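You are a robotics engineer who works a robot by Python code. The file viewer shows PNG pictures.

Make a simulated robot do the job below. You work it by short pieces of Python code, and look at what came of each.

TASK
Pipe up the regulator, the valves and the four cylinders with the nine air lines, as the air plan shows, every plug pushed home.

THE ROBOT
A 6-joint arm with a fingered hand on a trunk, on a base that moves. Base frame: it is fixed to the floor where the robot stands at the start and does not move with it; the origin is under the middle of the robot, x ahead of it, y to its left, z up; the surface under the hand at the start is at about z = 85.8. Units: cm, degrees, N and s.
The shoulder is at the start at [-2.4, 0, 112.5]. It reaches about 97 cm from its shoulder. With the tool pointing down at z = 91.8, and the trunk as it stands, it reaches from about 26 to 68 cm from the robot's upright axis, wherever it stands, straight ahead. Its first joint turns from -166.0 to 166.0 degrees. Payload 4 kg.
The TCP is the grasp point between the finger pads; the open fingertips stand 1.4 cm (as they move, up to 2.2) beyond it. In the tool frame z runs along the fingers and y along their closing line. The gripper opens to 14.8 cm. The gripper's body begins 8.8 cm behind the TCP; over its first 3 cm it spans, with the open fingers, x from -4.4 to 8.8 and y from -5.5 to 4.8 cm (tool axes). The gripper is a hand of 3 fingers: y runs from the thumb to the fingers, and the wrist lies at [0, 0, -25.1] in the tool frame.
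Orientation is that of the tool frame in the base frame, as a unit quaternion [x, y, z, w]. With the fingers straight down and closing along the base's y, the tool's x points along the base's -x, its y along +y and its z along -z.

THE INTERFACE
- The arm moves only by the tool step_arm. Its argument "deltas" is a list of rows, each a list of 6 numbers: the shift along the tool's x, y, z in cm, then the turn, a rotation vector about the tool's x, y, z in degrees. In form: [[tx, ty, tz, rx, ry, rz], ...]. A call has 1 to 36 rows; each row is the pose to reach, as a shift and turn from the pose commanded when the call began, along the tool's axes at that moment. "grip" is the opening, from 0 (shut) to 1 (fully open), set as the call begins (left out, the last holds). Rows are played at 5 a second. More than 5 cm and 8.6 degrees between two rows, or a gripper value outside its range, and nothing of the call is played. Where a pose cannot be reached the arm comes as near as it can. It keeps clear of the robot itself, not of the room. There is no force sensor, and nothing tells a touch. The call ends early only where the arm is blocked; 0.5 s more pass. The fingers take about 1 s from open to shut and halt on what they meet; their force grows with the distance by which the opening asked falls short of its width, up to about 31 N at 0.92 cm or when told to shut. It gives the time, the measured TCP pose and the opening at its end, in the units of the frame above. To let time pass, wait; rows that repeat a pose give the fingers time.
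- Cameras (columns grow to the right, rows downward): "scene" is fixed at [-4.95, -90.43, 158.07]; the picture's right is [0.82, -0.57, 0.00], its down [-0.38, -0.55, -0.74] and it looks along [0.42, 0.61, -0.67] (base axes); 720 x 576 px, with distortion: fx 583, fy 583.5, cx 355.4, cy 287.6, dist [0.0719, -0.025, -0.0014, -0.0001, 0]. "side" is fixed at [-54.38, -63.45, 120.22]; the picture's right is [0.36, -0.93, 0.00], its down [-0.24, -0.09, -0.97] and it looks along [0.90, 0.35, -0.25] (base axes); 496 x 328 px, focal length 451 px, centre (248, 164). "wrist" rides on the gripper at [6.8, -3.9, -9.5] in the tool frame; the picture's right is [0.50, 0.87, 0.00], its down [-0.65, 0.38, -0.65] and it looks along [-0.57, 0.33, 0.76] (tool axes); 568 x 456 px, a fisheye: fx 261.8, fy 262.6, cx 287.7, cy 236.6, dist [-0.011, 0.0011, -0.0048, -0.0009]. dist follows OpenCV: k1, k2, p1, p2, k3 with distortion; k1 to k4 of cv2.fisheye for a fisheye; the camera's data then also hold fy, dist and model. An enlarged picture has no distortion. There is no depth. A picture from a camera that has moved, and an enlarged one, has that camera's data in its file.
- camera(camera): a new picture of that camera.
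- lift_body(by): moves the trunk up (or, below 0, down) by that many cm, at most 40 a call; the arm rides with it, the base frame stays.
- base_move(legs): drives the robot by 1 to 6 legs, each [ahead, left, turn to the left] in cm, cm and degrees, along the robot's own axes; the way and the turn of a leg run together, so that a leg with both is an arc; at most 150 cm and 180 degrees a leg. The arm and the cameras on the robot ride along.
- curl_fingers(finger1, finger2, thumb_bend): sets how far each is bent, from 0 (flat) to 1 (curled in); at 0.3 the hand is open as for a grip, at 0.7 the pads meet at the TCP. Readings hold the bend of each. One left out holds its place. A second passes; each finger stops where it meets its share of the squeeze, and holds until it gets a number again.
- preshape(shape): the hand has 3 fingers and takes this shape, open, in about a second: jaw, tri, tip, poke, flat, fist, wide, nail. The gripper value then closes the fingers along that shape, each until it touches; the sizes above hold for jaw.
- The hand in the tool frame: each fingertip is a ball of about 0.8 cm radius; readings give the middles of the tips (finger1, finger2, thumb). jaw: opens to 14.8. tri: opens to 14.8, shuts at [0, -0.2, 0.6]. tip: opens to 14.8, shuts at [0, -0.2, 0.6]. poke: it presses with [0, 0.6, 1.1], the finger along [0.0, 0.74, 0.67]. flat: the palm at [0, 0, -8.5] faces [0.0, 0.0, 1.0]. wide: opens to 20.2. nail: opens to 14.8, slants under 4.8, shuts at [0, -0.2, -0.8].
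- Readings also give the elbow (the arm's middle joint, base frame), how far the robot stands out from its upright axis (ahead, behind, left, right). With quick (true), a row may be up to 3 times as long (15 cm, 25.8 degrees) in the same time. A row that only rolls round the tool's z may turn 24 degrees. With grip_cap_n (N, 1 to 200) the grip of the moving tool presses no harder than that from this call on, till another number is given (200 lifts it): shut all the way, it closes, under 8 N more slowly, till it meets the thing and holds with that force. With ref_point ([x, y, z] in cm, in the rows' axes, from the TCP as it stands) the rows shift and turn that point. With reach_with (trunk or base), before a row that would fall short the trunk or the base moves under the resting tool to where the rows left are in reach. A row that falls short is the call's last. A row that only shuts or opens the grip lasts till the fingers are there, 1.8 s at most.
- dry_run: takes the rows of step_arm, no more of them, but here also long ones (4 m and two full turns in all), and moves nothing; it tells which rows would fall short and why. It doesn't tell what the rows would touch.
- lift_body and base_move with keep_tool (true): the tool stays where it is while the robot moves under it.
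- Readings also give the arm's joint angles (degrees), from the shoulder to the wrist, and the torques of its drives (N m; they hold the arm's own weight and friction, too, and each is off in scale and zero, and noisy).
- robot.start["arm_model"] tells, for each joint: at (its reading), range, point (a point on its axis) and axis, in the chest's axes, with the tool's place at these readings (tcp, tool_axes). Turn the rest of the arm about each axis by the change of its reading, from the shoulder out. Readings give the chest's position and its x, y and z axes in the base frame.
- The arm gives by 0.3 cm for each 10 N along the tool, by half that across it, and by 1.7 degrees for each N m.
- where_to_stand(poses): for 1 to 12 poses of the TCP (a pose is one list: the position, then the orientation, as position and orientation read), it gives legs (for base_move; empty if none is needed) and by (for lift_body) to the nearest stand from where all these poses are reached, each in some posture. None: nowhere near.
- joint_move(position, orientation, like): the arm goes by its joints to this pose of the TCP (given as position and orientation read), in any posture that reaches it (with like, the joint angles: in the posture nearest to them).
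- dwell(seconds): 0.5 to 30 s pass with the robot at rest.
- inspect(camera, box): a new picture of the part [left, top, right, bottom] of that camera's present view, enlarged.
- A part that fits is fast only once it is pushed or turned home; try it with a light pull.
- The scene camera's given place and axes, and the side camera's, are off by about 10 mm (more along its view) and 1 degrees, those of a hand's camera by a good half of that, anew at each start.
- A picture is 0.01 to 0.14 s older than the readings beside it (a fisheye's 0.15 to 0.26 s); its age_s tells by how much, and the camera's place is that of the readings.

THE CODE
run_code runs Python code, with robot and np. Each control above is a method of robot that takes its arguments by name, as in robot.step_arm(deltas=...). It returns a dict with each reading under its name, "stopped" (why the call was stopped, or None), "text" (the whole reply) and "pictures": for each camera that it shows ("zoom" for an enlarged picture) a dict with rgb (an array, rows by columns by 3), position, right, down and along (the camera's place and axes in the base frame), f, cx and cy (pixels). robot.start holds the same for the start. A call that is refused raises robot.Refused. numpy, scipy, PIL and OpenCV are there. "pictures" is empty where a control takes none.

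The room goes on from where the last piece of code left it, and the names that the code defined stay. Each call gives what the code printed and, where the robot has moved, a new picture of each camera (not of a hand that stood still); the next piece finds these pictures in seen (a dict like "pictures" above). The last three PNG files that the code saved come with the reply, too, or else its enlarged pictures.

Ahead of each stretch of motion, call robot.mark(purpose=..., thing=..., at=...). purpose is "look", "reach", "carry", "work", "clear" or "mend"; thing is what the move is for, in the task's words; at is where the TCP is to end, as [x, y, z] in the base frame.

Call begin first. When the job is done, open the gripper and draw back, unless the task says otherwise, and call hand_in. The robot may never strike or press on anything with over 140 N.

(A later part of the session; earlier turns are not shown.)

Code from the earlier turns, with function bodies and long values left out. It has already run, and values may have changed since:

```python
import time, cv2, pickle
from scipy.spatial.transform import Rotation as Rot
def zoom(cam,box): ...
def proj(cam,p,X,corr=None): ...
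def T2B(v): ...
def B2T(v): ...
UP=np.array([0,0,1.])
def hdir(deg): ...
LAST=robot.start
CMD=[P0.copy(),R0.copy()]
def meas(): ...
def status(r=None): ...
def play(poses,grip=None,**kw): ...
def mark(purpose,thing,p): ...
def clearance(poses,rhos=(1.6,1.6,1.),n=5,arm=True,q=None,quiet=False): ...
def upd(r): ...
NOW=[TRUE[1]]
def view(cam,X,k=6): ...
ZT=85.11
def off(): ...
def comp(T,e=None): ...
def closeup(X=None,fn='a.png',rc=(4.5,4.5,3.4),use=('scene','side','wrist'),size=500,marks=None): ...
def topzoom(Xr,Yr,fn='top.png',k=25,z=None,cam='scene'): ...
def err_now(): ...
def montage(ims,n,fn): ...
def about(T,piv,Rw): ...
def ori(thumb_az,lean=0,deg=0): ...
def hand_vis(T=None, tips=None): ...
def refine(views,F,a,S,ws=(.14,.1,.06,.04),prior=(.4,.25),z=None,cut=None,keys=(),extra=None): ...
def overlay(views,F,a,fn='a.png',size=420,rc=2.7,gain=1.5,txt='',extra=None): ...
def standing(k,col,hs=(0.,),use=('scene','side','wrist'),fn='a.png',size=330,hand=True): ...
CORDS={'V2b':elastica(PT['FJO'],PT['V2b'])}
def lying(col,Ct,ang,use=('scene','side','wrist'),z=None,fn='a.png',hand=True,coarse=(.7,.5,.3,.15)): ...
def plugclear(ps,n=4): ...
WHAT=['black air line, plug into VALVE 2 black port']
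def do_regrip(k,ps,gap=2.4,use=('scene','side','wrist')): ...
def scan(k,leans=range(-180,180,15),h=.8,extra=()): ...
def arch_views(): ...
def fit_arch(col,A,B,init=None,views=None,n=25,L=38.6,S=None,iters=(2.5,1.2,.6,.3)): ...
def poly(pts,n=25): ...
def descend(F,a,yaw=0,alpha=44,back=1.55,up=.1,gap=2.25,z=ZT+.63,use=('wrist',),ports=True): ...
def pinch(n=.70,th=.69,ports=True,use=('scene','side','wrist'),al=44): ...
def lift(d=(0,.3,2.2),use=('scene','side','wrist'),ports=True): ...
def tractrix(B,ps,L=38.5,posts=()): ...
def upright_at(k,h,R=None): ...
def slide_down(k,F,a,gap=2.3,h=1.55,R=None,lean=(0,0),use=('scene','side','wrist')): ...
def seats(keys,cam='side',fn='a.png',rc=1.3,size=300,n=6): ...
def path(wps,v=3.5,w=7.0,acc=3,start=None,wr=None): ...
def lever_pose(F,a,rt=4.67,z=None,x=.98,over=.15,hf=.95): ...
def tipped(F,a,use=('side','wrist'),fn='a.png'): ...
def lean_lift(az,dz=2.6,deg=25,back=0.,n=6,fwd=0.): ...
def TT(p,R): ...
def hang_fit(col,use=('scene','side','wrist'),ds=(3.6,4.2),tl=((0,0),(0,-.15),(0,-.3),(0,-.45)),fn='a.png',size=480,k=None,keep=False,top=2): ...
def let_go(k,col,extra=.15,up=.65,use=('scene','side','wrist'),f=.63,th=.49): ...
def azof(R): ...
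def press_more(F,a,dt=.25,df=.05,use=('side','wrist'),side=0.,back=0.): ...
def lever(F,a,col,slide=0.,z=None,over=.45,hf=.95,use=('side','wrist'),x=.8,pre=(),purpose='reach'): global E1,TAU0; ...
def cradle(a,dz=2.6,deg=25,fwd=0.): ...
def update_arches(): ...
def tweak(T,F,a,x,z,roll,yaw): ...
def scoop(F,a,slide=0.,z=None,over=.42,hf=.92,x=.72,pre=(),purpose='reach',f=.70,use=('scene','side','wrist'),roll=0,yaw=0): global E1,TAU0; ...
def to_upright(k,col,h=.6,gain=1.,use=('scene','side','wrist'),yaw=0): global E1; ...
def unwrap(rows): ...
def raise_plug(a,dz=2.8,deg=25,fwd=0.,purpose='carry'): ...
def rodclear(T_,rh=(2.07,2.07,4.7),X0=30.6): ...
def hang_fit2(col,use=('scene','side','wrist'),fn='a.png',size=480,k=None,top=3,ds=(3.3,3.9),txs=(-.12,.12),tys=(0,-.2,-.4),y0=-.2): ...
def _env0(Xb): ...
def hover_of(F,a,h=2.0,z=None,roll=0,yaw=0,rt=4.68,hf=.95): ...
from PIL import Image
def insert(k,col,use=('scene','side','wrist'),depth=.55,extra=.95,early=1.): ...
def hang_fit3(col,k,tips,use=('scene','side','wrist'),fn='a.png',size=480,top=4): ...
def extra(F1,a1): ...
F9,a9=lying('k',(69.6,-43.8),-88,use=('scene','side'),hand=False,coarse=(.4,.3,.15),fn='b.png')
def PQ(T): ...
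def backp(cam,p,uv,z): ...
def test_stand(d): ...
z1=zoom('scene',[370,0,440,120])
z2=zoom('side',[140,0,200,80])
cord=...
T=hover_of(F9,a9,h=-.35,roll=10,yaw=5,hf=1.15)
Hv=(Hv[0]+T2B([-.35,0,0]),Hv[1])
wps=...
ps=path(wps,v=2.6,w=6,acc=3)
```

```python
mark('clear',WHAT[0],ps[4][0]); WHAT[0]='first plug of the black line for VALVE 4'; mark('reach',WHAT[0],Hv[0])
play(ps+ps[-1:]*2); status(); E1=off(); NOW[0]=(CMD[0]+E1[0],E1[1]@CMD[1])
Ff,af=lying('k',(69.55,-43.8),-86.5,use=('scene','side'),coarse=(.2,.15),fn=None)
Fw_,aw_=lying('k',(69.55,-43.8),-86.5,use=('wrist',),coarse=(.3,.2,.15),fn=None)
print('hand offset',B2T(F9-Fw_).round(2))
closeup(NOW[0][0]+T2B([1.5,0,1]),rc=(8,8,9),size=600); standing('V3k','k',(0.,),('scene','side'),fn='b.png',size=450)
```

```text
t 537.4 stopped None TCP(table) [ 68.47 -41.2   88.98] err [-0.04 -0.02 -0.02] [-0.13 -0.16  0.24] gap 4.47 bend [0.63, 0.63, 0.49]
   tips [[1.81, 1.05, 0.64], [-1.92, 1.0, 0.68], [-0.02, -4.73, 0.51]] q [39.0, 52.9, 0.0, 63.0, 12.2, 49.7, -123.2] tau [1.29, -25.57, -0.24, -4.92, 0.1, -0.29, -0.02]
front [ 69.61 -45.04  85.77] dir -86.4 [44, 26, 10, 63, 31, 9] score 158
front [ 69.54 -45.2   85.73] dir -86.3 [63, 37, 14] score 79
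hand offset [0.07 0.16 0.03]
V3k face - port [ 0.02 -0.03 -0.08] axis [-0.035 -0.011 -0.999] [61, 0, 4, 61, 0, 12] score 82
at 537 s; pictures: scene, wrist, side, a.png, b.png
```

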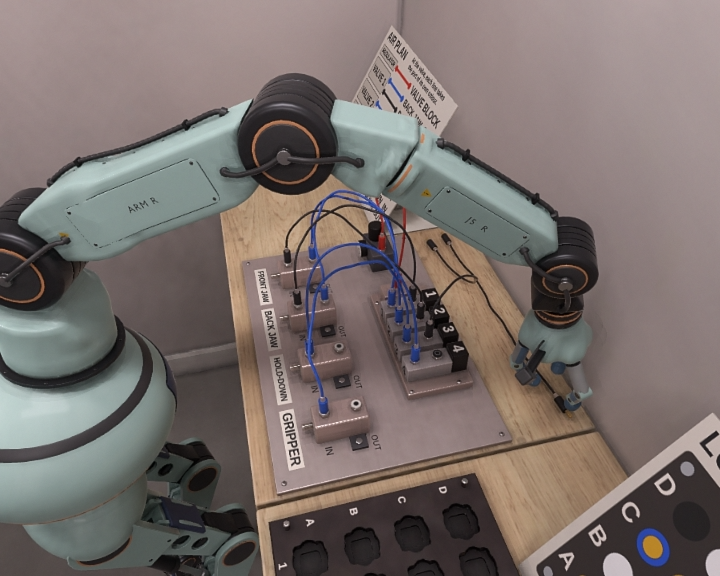

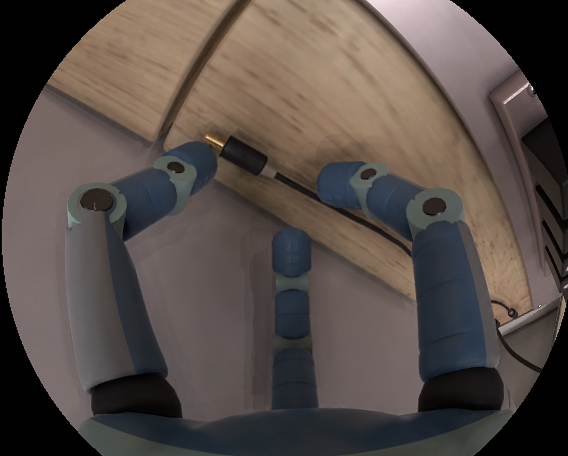

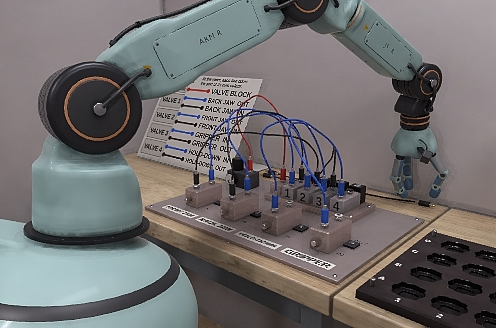

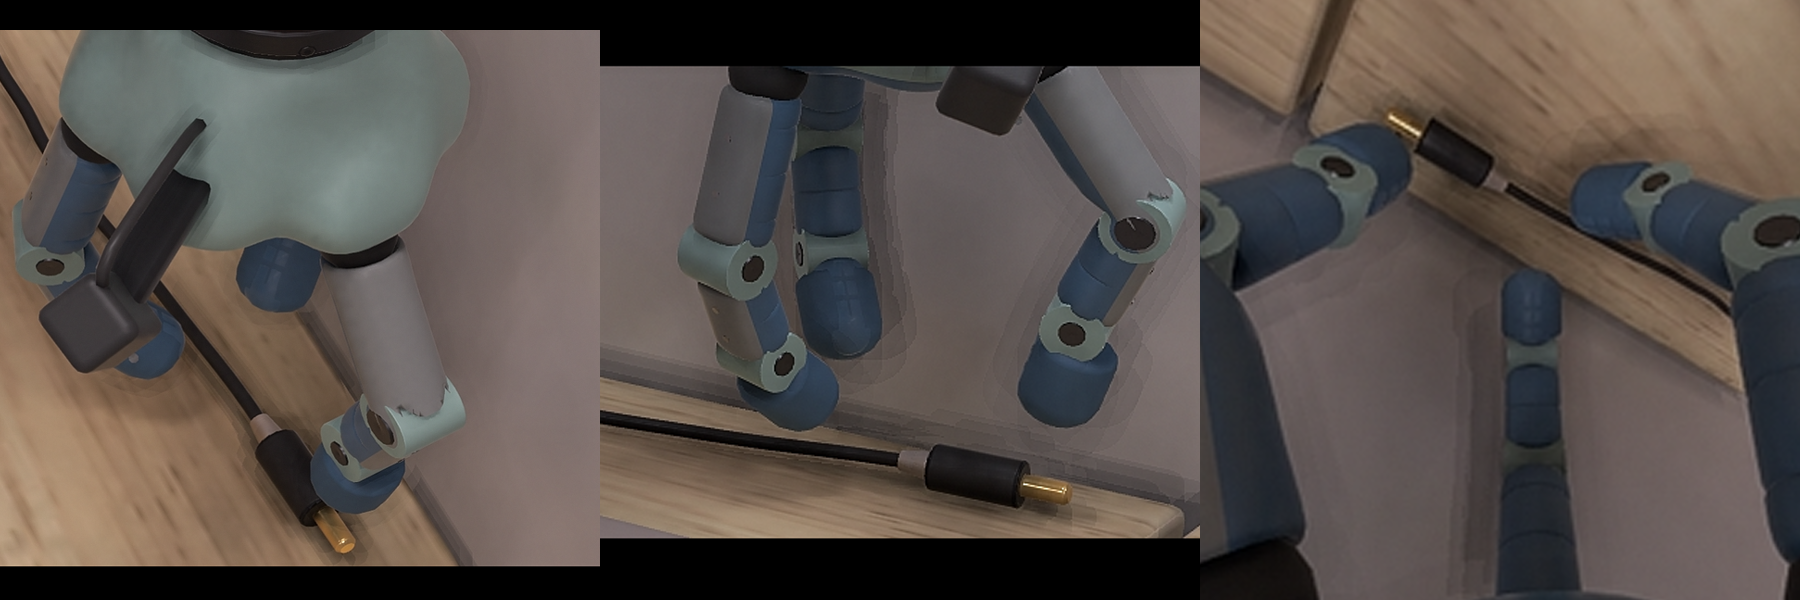

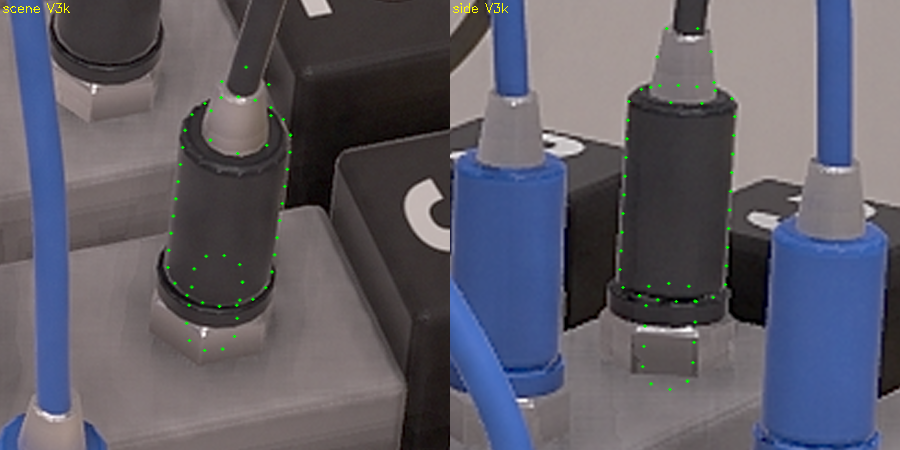

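```python
z1=zoom('scene',[410,225,510,345]); z2=zoom('side',[290,160,400,215])
Image.fromarray(cv2.resize(z1['rgb'],None,fx=1.4,fy=1.4)).save('a.png'); Image.fromarray(cv2.resize(z2['rgb'],None,fx=2,fy=2)).save('b.png')
topzoom((56,76),(-32,6),k=28)
```

```text
at 537 s; pictures: a.png, b.png, top.png
```

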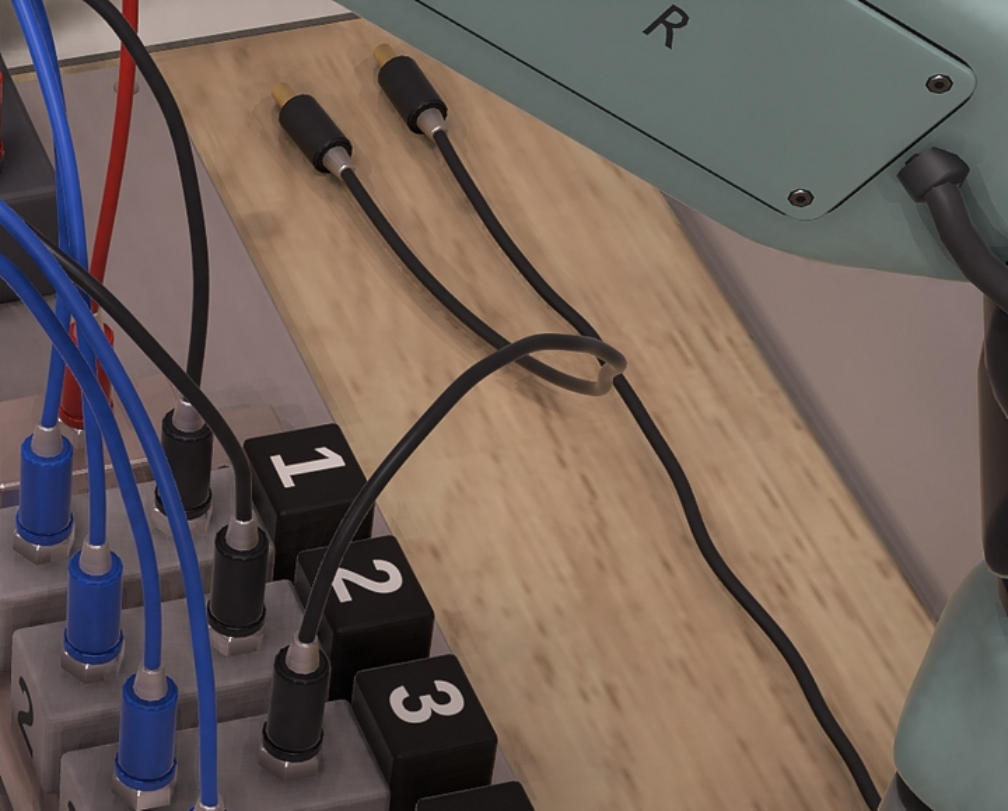

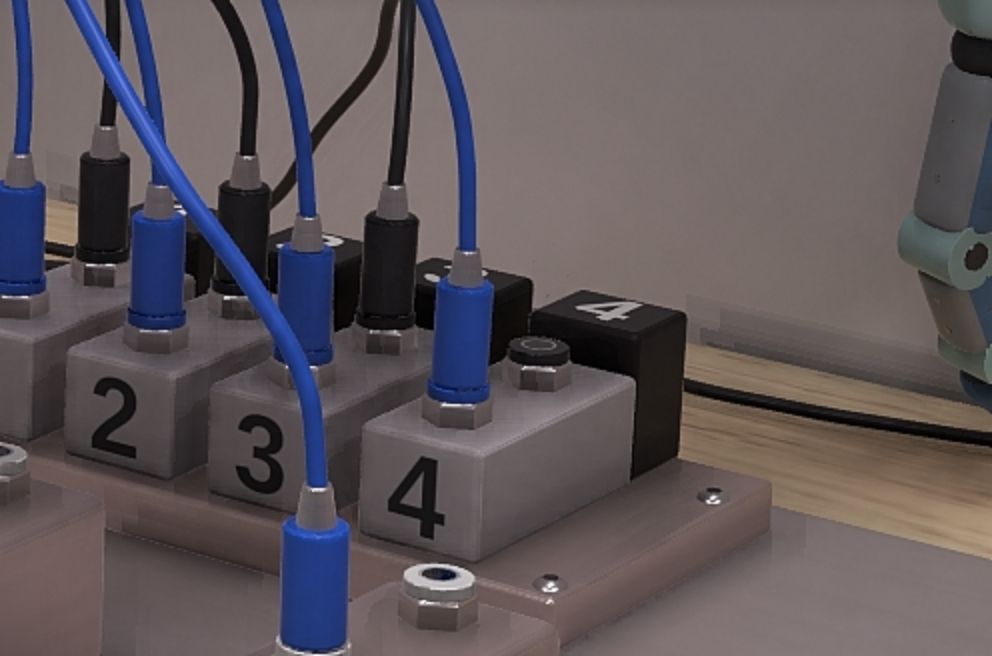

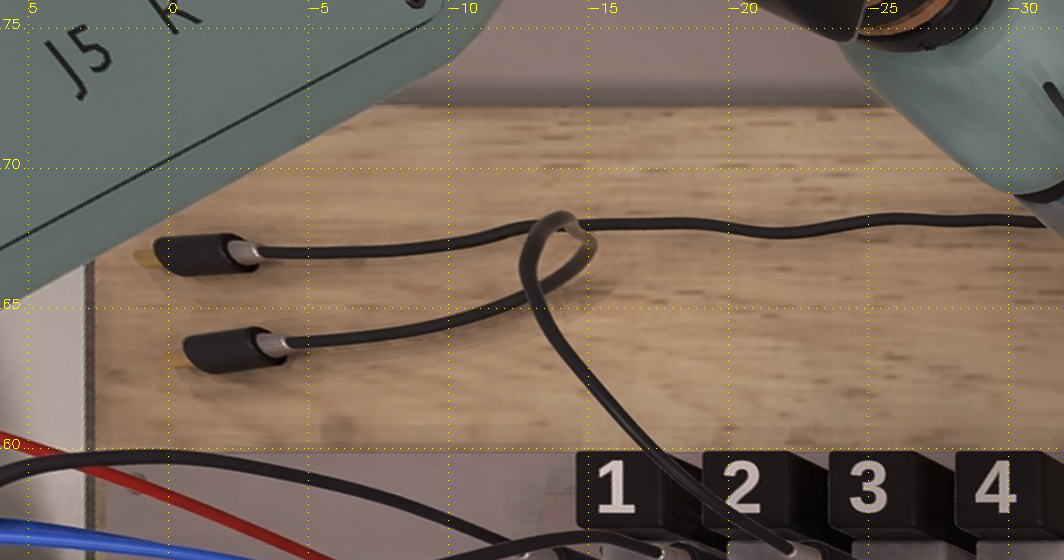

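```python
NOW[0]=(NOW[0][0]+T2B([.07,.16,0]),NOW[0][1]); F9,a9=lying('k',(69.55,-43.8),-86.5,coarse=(.2,.15),fn=None)
F,a=scoop(F9,a9,over=.47,x=.72,roll=10,yaw=5,hf=1.15,f=.697)
```

```text
front [ 69.59 -45.05  85.77] dir -86.5 [44, 29, 10, 63, 31, 11, 63, 37, 14] score 210
pressed [[1.81, 1.05, 0.64], [-1.92, 1.0, 0.68], [0.04, -4.68, 0.7]]
force [ 0.6 -0.3  1.5] [[0.93, 0.46, 0.64], [-0.83, 0.49, 0.62], [0.02, -4.66, 0.62]]
  96 [49, 0, 12, 56, 4, 9, 64, 3, 16] [ 69.53 -44.87  85.78] pitch 8.7
tips along [-4.16 -4.26  0.88] side [ 1.04 -0.69  0.06] up [-0.26  0.06  0.55] z [86.16 86.49 86.19]
at 540 s; pictures: scene, wrist, side, a.png
```

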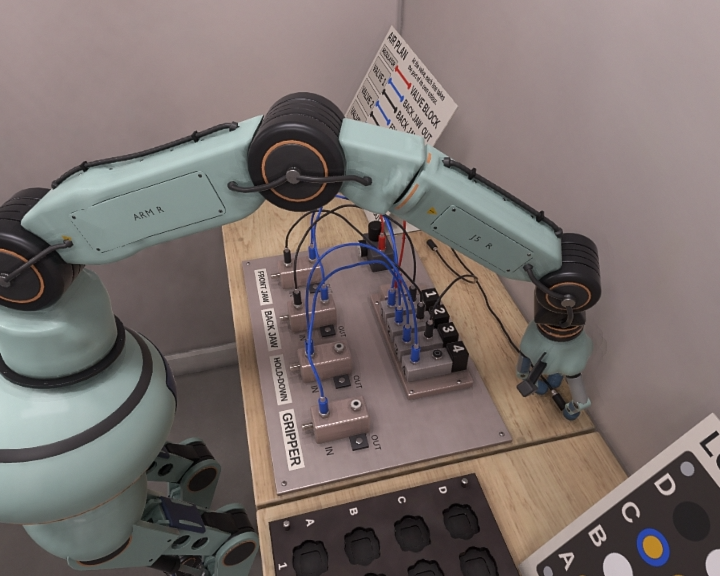

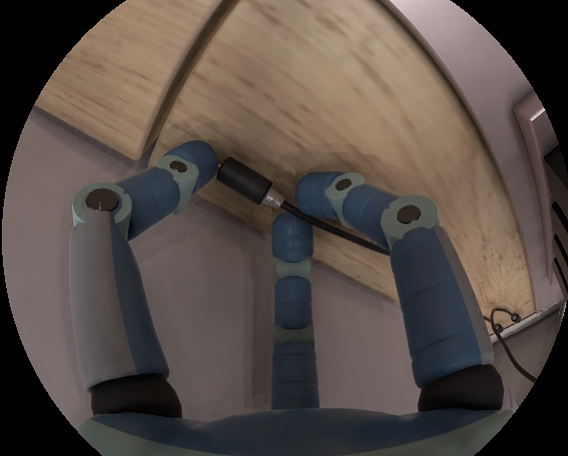

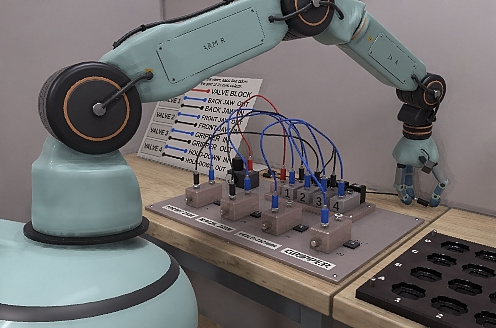

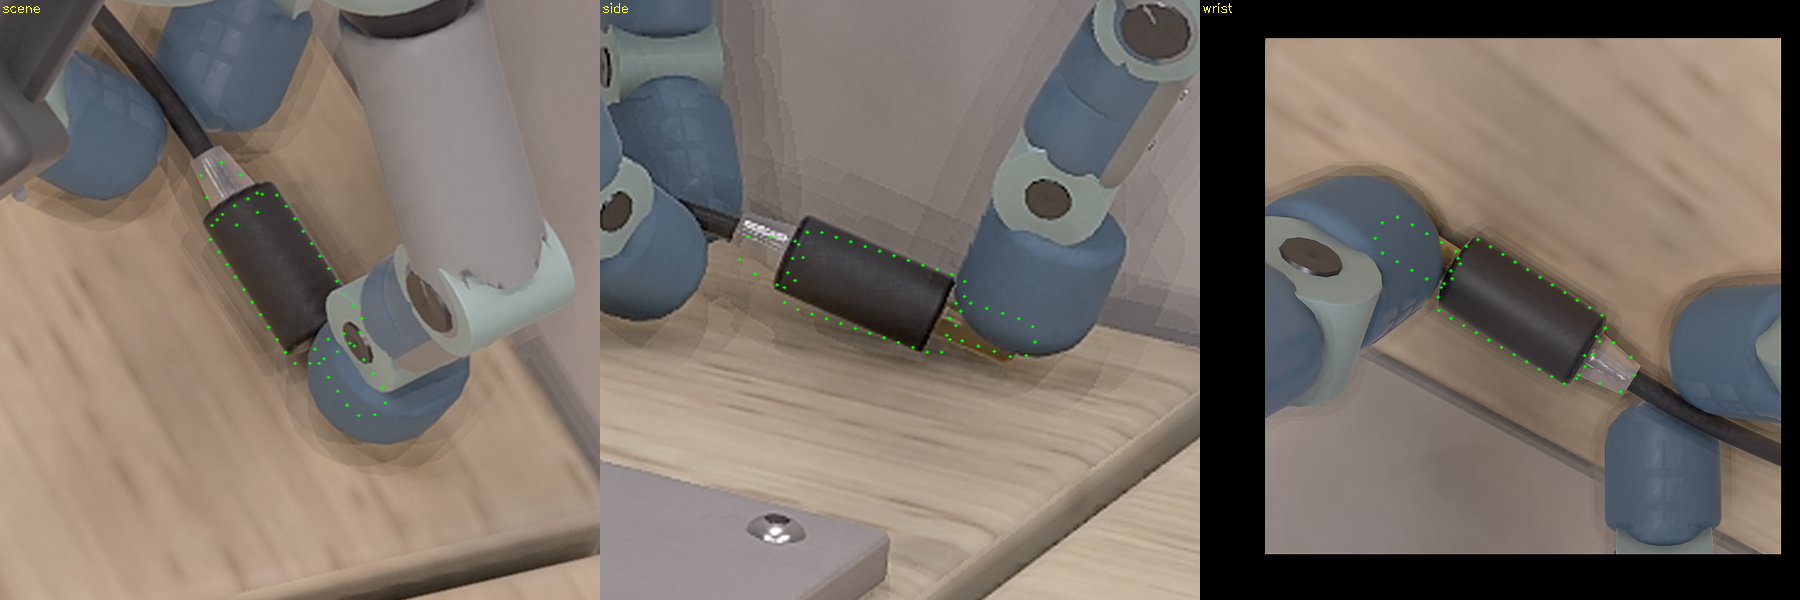

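```python
status(); print(B2T(NOW[0][0]-meas()[0]).round(2))
NOW[0]=(meas()[0]+T2B([.07,.16,0]),meas()[1])
F,a=tipped(F9+hdir(-86.5)*-.2,a9,use=('scene','side'),fn='b.png')
F,a=tipped(F9+hdir(-86.5)*-.2,a9,use=('scene','side','wrist'))
T=NOW[0]; print(((F-T[0])@T[1]).round(2),(a@T[1]).round(2),((F-a*4.2-T[0])@T[1]).round(2))
```

```text
t 539.9 stopped None TCP(table) [ 68.77 -41.38  86.94] err [-0.03 -0.13  0.13] [-0.05  0.12  0.25] gap 3.76 bend [0.69, 0.68, 0.49]
   tips [[0.93, 0.46, 0.64], [-0.83, 0.49, 0.62], [0.02, -4.66, 0.62]] q [39.3, 56.2, 0.0, 59.8, 13.8, 50.9, -124.3] tau [0.98, -24.45, -0.02, -4.09, 0.06, -0.09, 0.0]
[0.03 0.13 0.  ]
  79 [56, 0, 12, 62, 7, 8] [ 69.49 -44.63  85.89] pitch 5.3
tips along [-3.92 -4.03  1.14] side [ 1.07 -0.66 -0.01] up [-0.08  0.22  0.4 ] z [86.17 86.48 86.18]
  105 [54, 0, 12, 62, 5, 12, 64, 5, 16] [ 69.51 -44.74  85.87] pitch 8.1
tips along [-4.06 -4.14  1.  ] side [ 0.95 -0.78  0.03] up [-0.28  0.03  0.46] z [86.17 86.48 86.18]
[ 0.04 -3.61  0.97] [ 0.02 -0.99  0.11] [-0.06  0.56  0.51]
at 542 s; pictures: b.png, a.png
```

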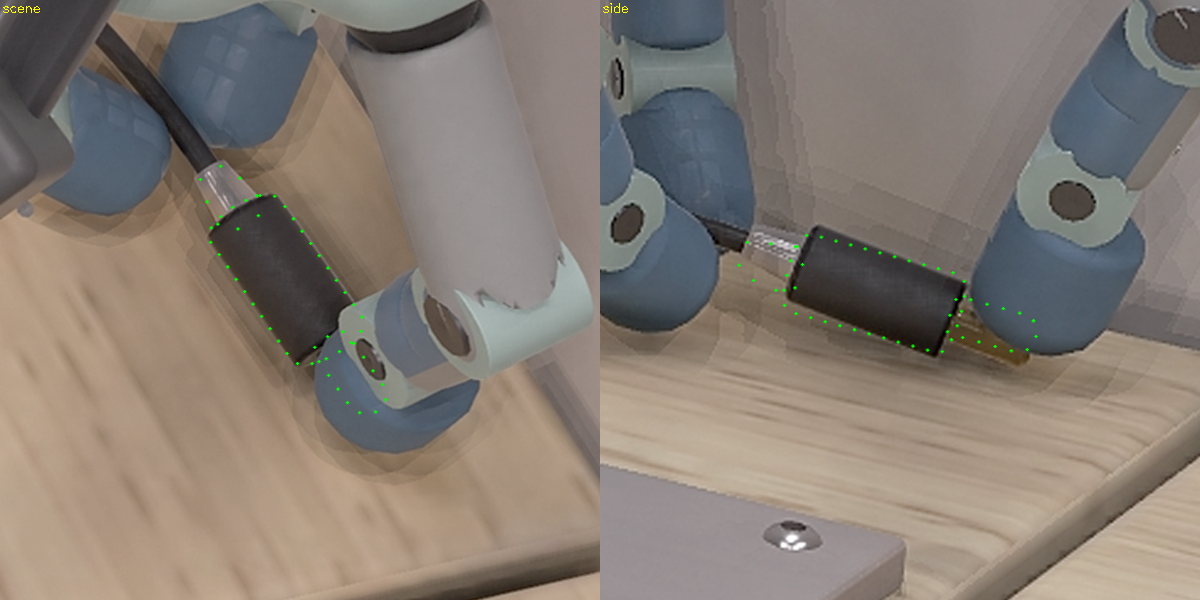

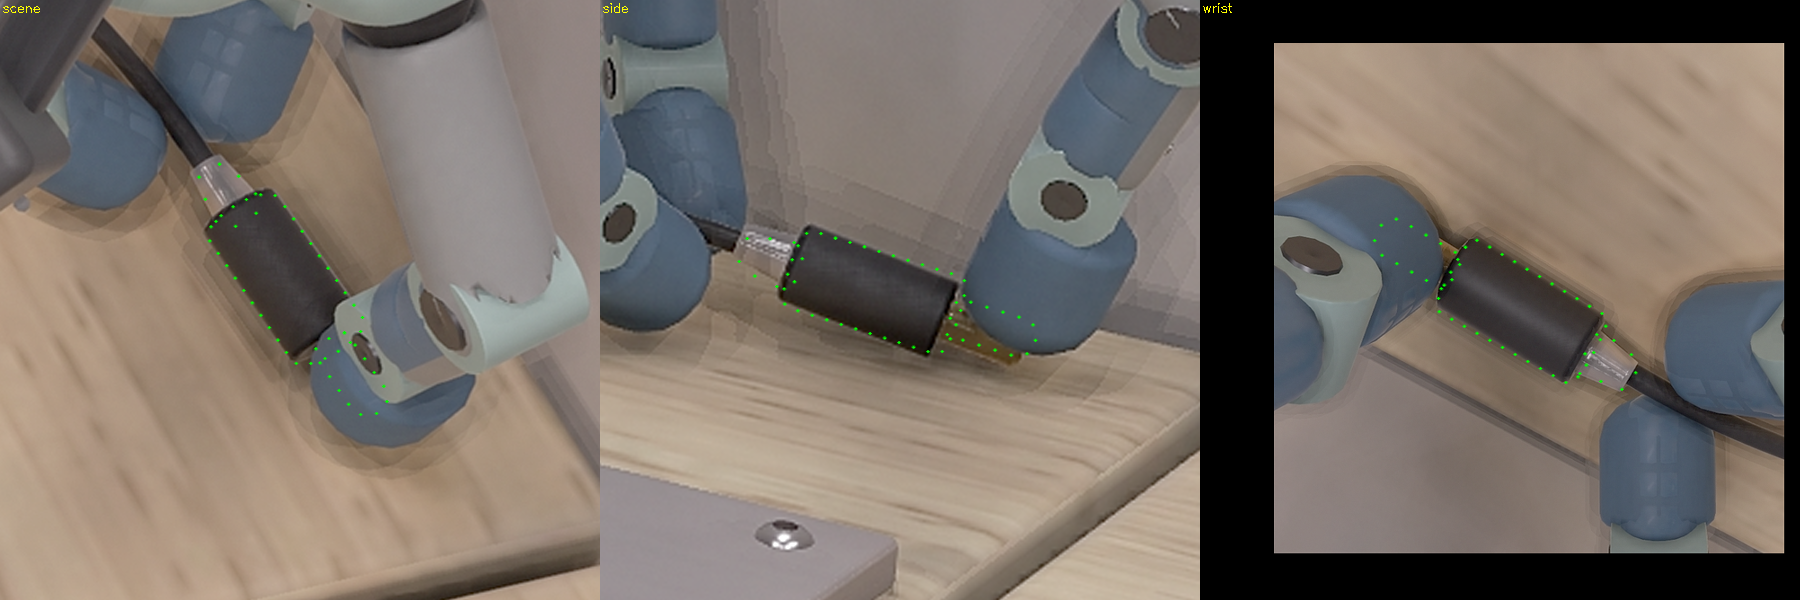

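```python
th=CMD[0]+CMD[1]@np.array(LAST['fingertips'][2]); ah=hdir(-86.5); side_=np.cross(UP,ah)
Rw=Rot.from_rotvec(ah*np.radians(-3)).as_matrix()@Rot.from_rotvec(side_*np.radians(-2.0)).as_matrix()
g=about((CMD[0],CMD[1]),th,Rw); g=(g[0]-[0,0,.12]+T2B([.12,0,0])*0,g[1])
e=NOW[0][0]-CMD[0]; tp=np.array([[1.3,.8,.62],[-1.3,.8,.62],[0,-4.66,.62]]); print(B2T(g[0]+e+tp@g[1].T).round(2)); b,q=clearance([(g[0]+e,g[1])],(1.5,1.5,4.66),n=3)
zz=B2T(g[0]+e+tp@g[1].T)[:,2]
if 85.8<zz[0]<86.0 and zz[1]<86.3 and b['wall'][0]>.25:
    mark('mend',WHAT[0],g[0]); upd(robot.curl_fingers(finger1=.665,finger2=.665)); ps=path([g],v=.3,w=2,acc=1); play(ps+ps[-1:]); upd(robot.curl_fingers(finger1=.70,finger2=.70)); status()
    NOW[0]=(meas()[0]+T2B([.07,.16,0]),meas()[1]); F,a=tipped(F9+hdir(-86.5)*-.2,a9)
```

```text
[[ 67.55 -40.59  85.92]
 [ 70.1  -40.2   86.22]
 [ 69.64 -45.79  86.06]]
1 rows; clear: [(0.03, 'table', 'f0_0', 0), (0.63, 'wall', 'f1_8', 0), (5.07, 'board', 'f0_6', 0)]
   ik err 0.00 qmin [  38.   58.    0.   56.    9.   54. -120.] qmax [  38.   58.    0.   56.    9.   54. -120.] max step 0 end [  38.   58.    0.   56.    9.   54. -120.]
t 545.5 stopped None TCP(table) [ 69.03 -41.34  86.66] err [ 0.2  -0.11  0.11] [0.33 0.1  0.03] gap 3.63 bend [0.7, 0.7, 0.49]
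   tips [[0.84, 0.42, 0.61], [-0.68, 0.35, 0.65], [0.05, -4.69, 0.52]] q [38.3, 58.1, 0.0, 55.8, 9.6, 54.5, -120.5] tau [1.34, -25.55, -0.28, -5.27, 0.04, -0.14, -0.03]
  60 [49, 4, 11, 43, 2, 6] [ 69.75 -44.68  85.73] pitch -1.5
tips along [-3.79 -3.96  1.13] side [ 1.51  0.   -0.07] up [0.33 0.47 0.35] z [85.96 86.1  86.11]
at 546 s; pictures: scene, wrist, side, a.png
```

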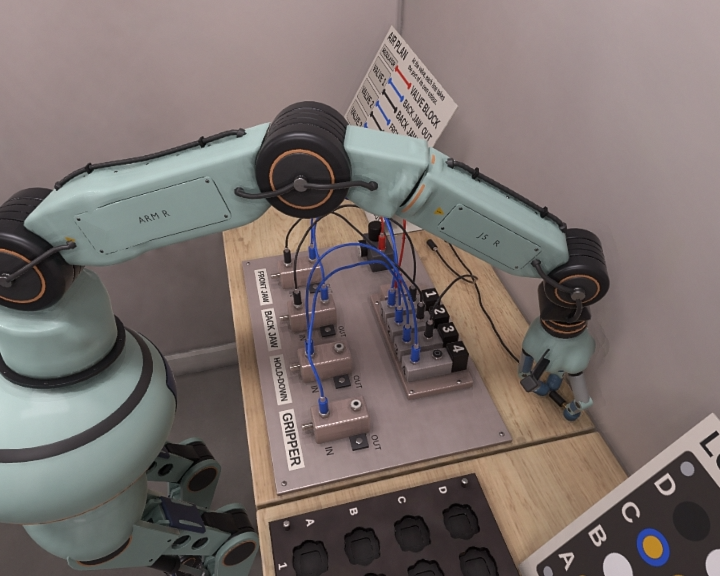

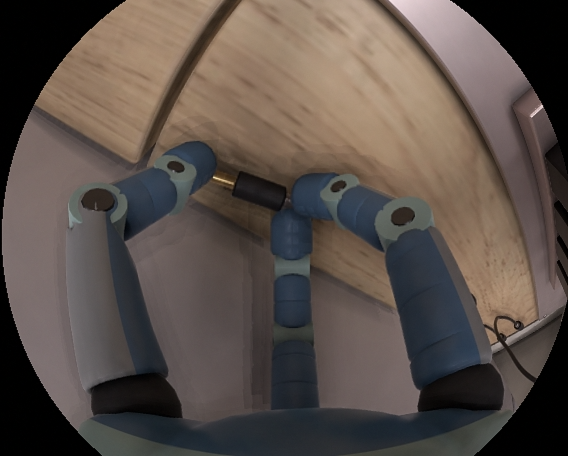

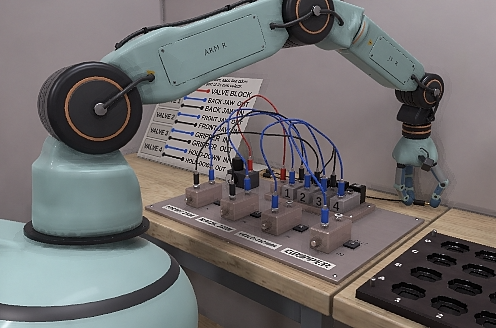

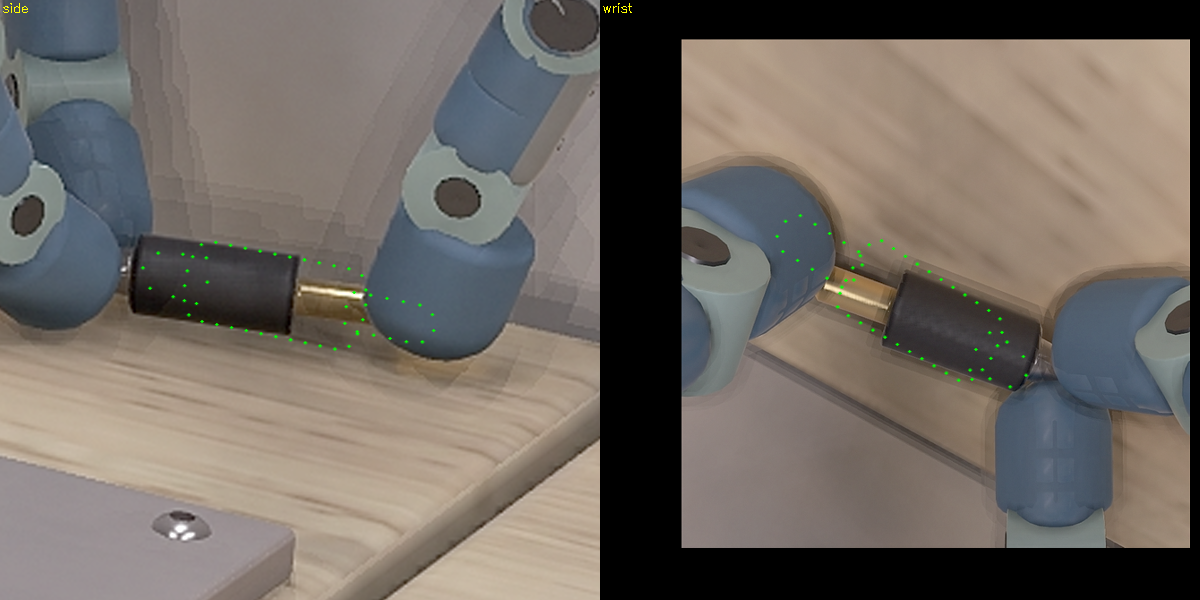

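```python
F9,a9=lying('k',(69.5,-42.7),-82,use=('side','wrist'),coarse=(.4,.25,.15),fn='b.png')
upd(robot.curl_fingers(finger1=.65,finger2=.65)); E1=err_now()
Hv=comp(hover_of(F9,a9,h=1.1,roll=6,yaw=3,hf=1.0),E1); ps=path([(CMD[0]+T2B([-.1,0,1.0]),CMD[1]),Hv],v=1,w=3,acc=2); clearance([(p+E1[0],R) for p,R in ps],(1.8,1.8,4.66),n=3)
mark('mend',WHAT[0],Hv[0]); play(ps+ps[-1:]*2); status(); NOW[0]=(meas()[0]+T2B([.07,.16,0]),meas()[1])
c=B2T(F9-a9*1.2); t=B2T(a9); an=np.degrees(np.arctan2(t[1],t[0]))
Ff,af=lying('k',c[:2],an,use=('scene','side'),coarse=(.3,.2,.15),fn=None); Fw_,aw_=lying('k',c[:2],an,use=('wrist',),coarse=(.3,.2,.15),fn=None); F9,a9=lying('k',c[:2],an,coarse=(.3,.2,.15))
```

```text
front [ 69.72 -43.91  85.75] dir -82.4 [62, 23, 0, 51, 19, 1] score 60
5 rows; clear: [(0.16, 'table', 'f0_0', 0), (0.22, 'wall', 'f1_8', 0), (5.02, 'sol', 'f0_8', 4)]
   ik err 0.00 qmin [  37.   56.    0.   55.    7.   55. -120.] qmax [  38.   58.    0.   58.    9.   55. -119.] max step 1.0 end [  37.   56.    0.   58.    7.   55. -119.]
t 548.5 stopped None TCP(table) [ 68.85 -39.9   88.01] err [ 0.22  0.2  -0.05] [ 0.28 -0.03 -0.  ] gap 4.24 bend [0.65, 0.65, 0.49]
   tips [[1.47, 0.73, 0.61], [-1.47, 0.8, 0.58], [0.05, -4.69, 0.52]] q [36.7, 55.6, 0.0, 58.2, 7.2, 54.2, -119.6] tau [1.51, -25.26, -0.27, -5.31, 0.08, -0.16, -0.03]
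front [ 69.44 -43.83  85.78] dir -82.3 [49, 20, 7, 62, 32, 14] score 81
front [ 69.67 -43.88  85.74] dir -83.9 [51, 9, 9] score 25
front [ 69.53 -43.82  85.77] dir -85.7 [27, 18, 5, 62, 31, 12, 53, 6, 8] score 85
at 549 s; pictures: scene, wrist, side, b.png, a.png
```

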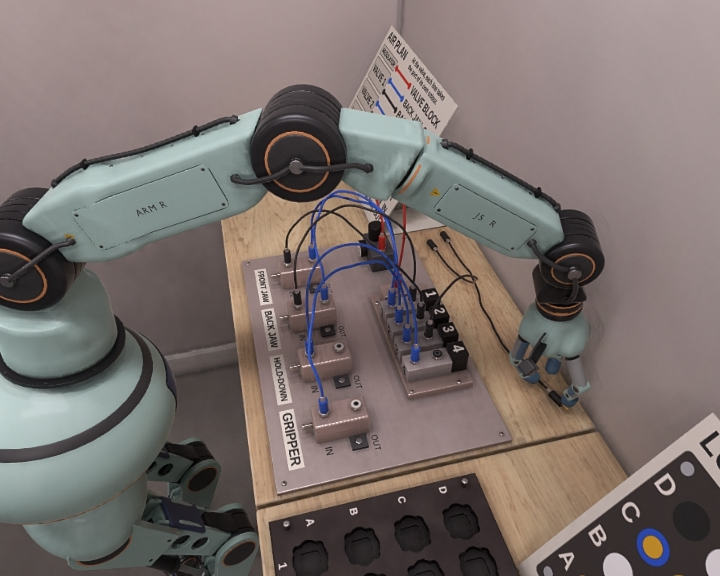

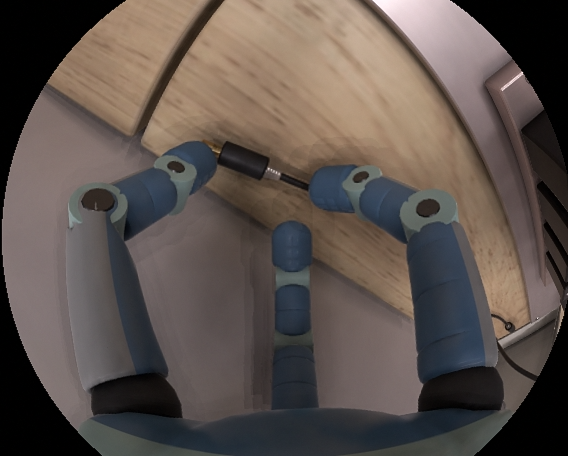

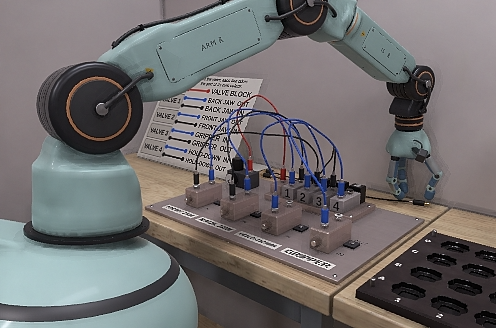

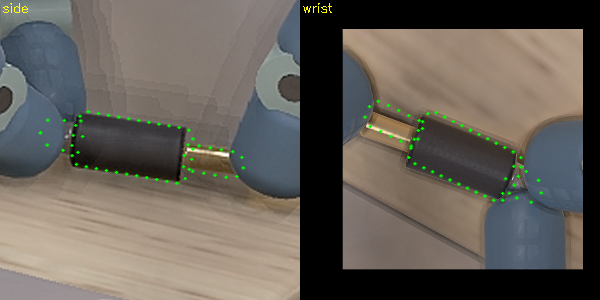

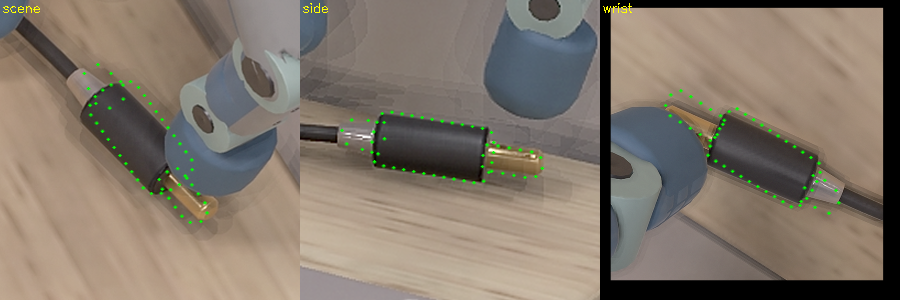

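```python
def lying2(col,Ct,angs,use=('scene','side','wrist'),z=None,fn='a.png',offs=((0,0),),size=420):
    z=ZT+.63 if z is None else z; C=T2B([Ct[0],Ct[1],z]); views=[(cam,view(cam,C,6 if cam!='wrist' else 4.5)) for cam in use]; S=hand_vis(); rs=[]
    for an in angs:
        for o in offs:
            a=hdir(an); F,a,inf=refine(views,C+T2B([o[0],o[1],0])+a*1.2,a,S,z=z,ws=(.22,.14,.09,.06)); rs.append((inf['score'],F,a,inf['n']))
    rs.sort(key=lambda t:-t[0])
    for s_,F,a,n in rs[:2]: t=B2T(a); print('  %.0f'%s_,n,'front',B2T(F).round(2),'dir %.1f'%np.degrees(np.arctan2(t[1],t[0])))
    _,F,a,_=rs[0]
    if fn: overlay(views,F,a,fn,size=size,rc=3.4)
    return F,a
Ff,af=lying2('k',(69.2,-42.65),(-80,-74,-68),use=('scene','side'),offs=((0,0),(.15,0),(-.15,0)),fn='b.png')
Fw_,aw_=lying2('k',(69.3,-42.65),(-80,-74,-68),use=('wrist',),offs=((0,0),(.15,0),(-.15,0)))
print(B2T(Ff-Fw_).round(2))
```

```text
165 [52, 22, 11, 62, 34, 12] front [ 69.62 -43.8   85.77] dir -75.1
  164 [52, 22, 11, 62, 34, 11] front [ 69.62 -43.8   85.77] dir -75.0
  56 [59, 14, 16] front [ 69.82 -43.83  85.73] dir -74.3
  55 [59, 14, 16] front [ 69.82 -43.83  85.73] dir -74.3
[-0.2   0.03  0.04]
at 549 s; pictures: b.png, a.png
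```

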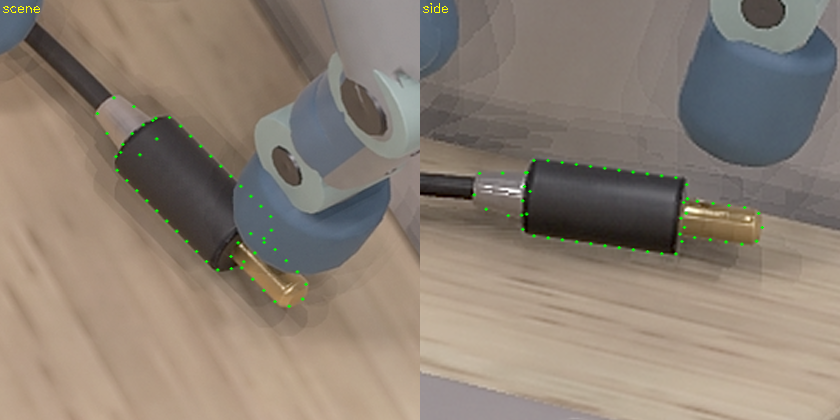

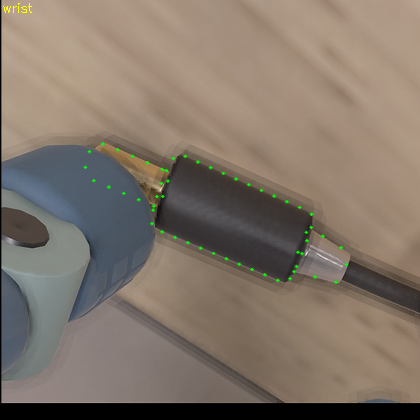

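```python
NOW[0]=(NOW[0][0]+(Ff-Fw_)*[1,1,0],NOW[0][1]); F9,a9=Ff,af
for ro in (0,3,5):
    T=hover_of(F9,a9,h=-.35,roll=ro,hf=.93); b,q=clearance([T],(1.7,1.7,4.66),quiet=True); print(ro,sorted([(v[0],k,v[1]) for k,v in b.items()])[:3])
T=hover_of(F9,a9,h=-.35,roll=3,hf=.93); b,q=clearance([T],(1.7,1.7,4.66),quiet=True)
if b['wall'][0]>.4: F,a=scoop(F9,a9,over=.45,x=.68,roll=3,hf=.94)
```

```text
0 [(-0.88, 'wall', 'forearm'), (0.12, 'table', 'f0_0'), (4.89, 'board', 'f0_5')]
3 [(0.04, 'table', 'f0_0'), (0.41, 'wall', 'forearm'), (4.74, 'board', 'f0_5')]
5 [(-0.01, 'table', 'f0_0'), (0.95, 'wall', 'palm'), (4.6, 'board', 'f0_6')]
pressed [[1.47, 0.73, 0.61], [-1.47, 0.8, 0.58], [0.05, -4.69, 0.52]]
force [ 0.8 -0.2  1.7] [[0.77, 0.33, 0.6], [-0.79, 0.46, 0.65], [0.05, -4.69, 0.52]]
  142 [57, 0, 9, 58, 14, 11, 60, 2, 15] [ 69.58 -43.81  85.76] pitch 15.1
tips along [-4.04 -4.17  0.75] side [ 0.7  -0.86 -0.  ] up [-0.81 -0.81  0.69] z [86.04 86.07 86.23]
at 552 s; pictures: scene, wrist, side, a.png
```

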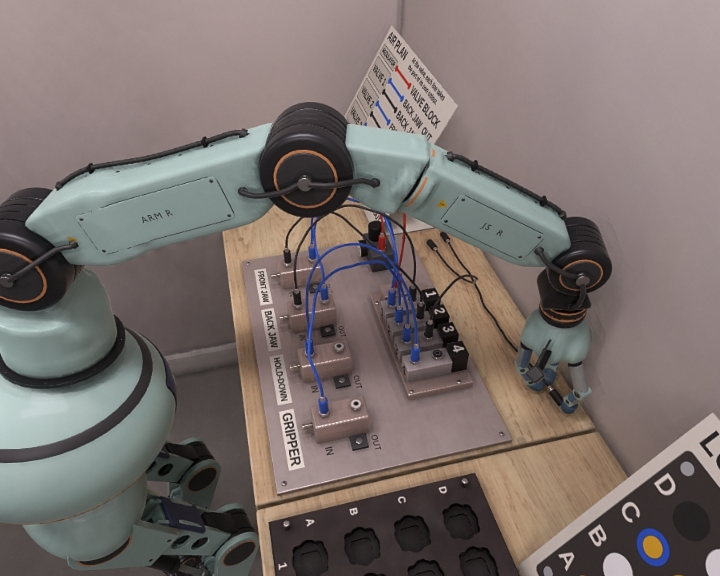

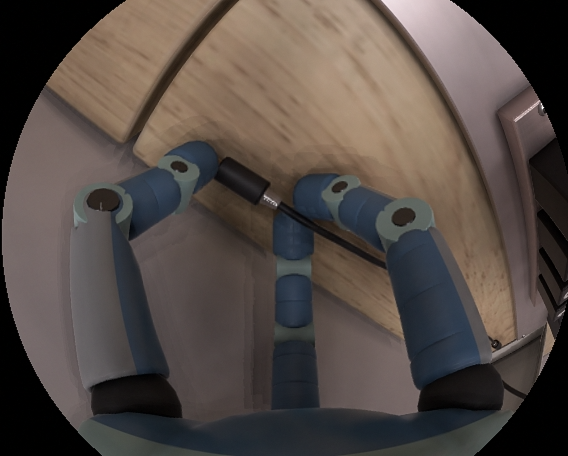

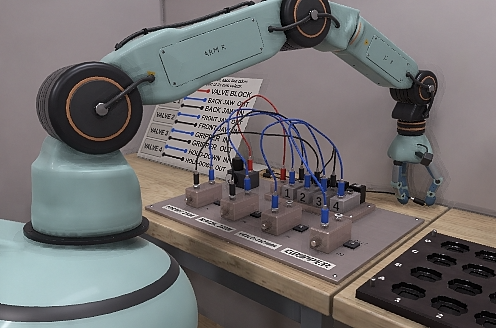

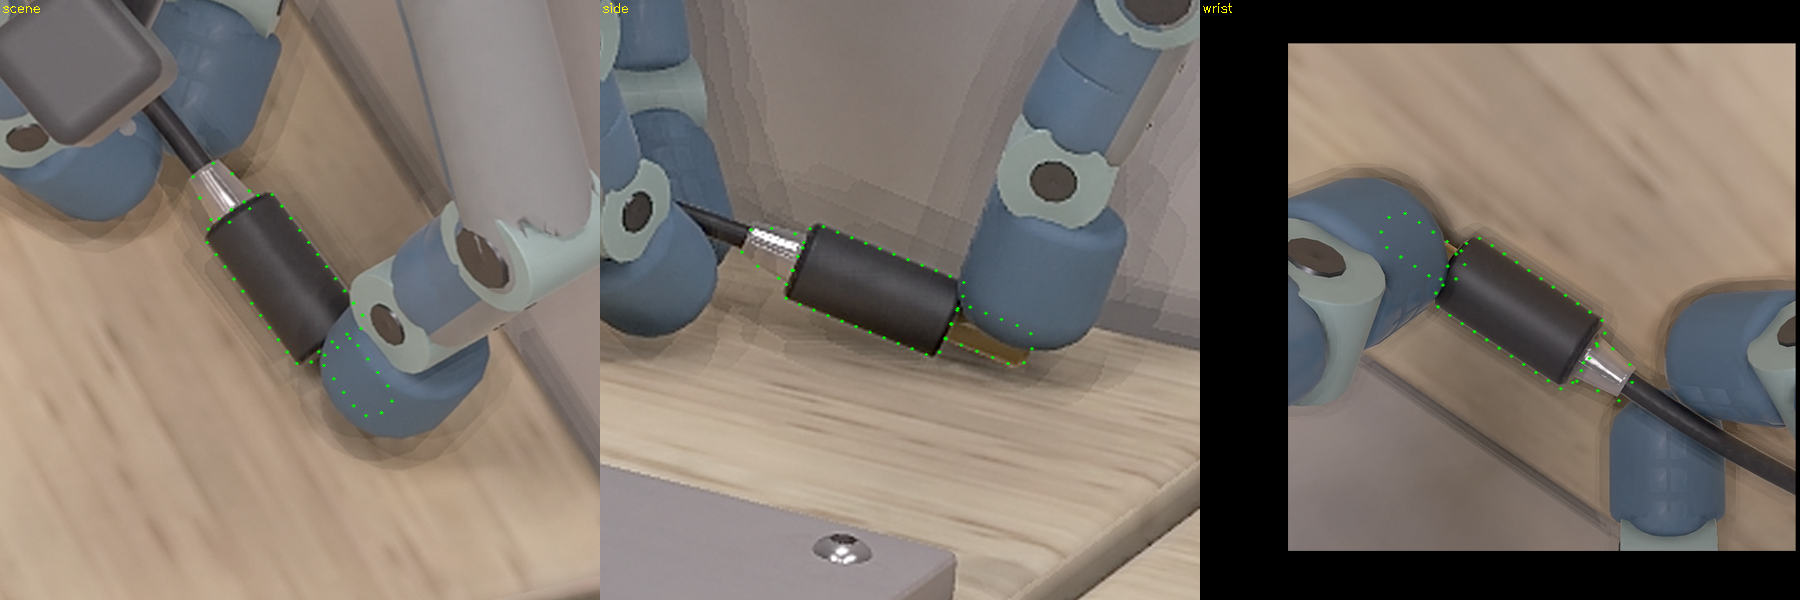

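```python
clearance(lean_lift(-75,3.2,28),(.9,.9,4.7),n=3)
raise_plug(hdir(-75),dz=3.2,deg=28)
```

```text
6 rows; clear: [(0.37, 'wall', 'forearm', 0), (0.45, 'table', 'f0_0', 0), (4.92, 'sol', 'f0_9', 5)]
   ik err 0.00 qmin [  27.   49.    0.   53.  -34.   43. -123.] qmax [ 37.  59.   0.  72.   6.  59. -88.] max step 12.0 end [ 27.  49.   0.  72. -34.  43. -88.]
[[0.78, 0.4, 0.75], [-0.79, 0.46, 0.65], [0.05, -4.69, 0.52]] [27.4, 49.4, 0.0, 71.9, -33.8, 43.2, -88.0]
at 553 s; pictures: scene, wrist, side, a.png
```

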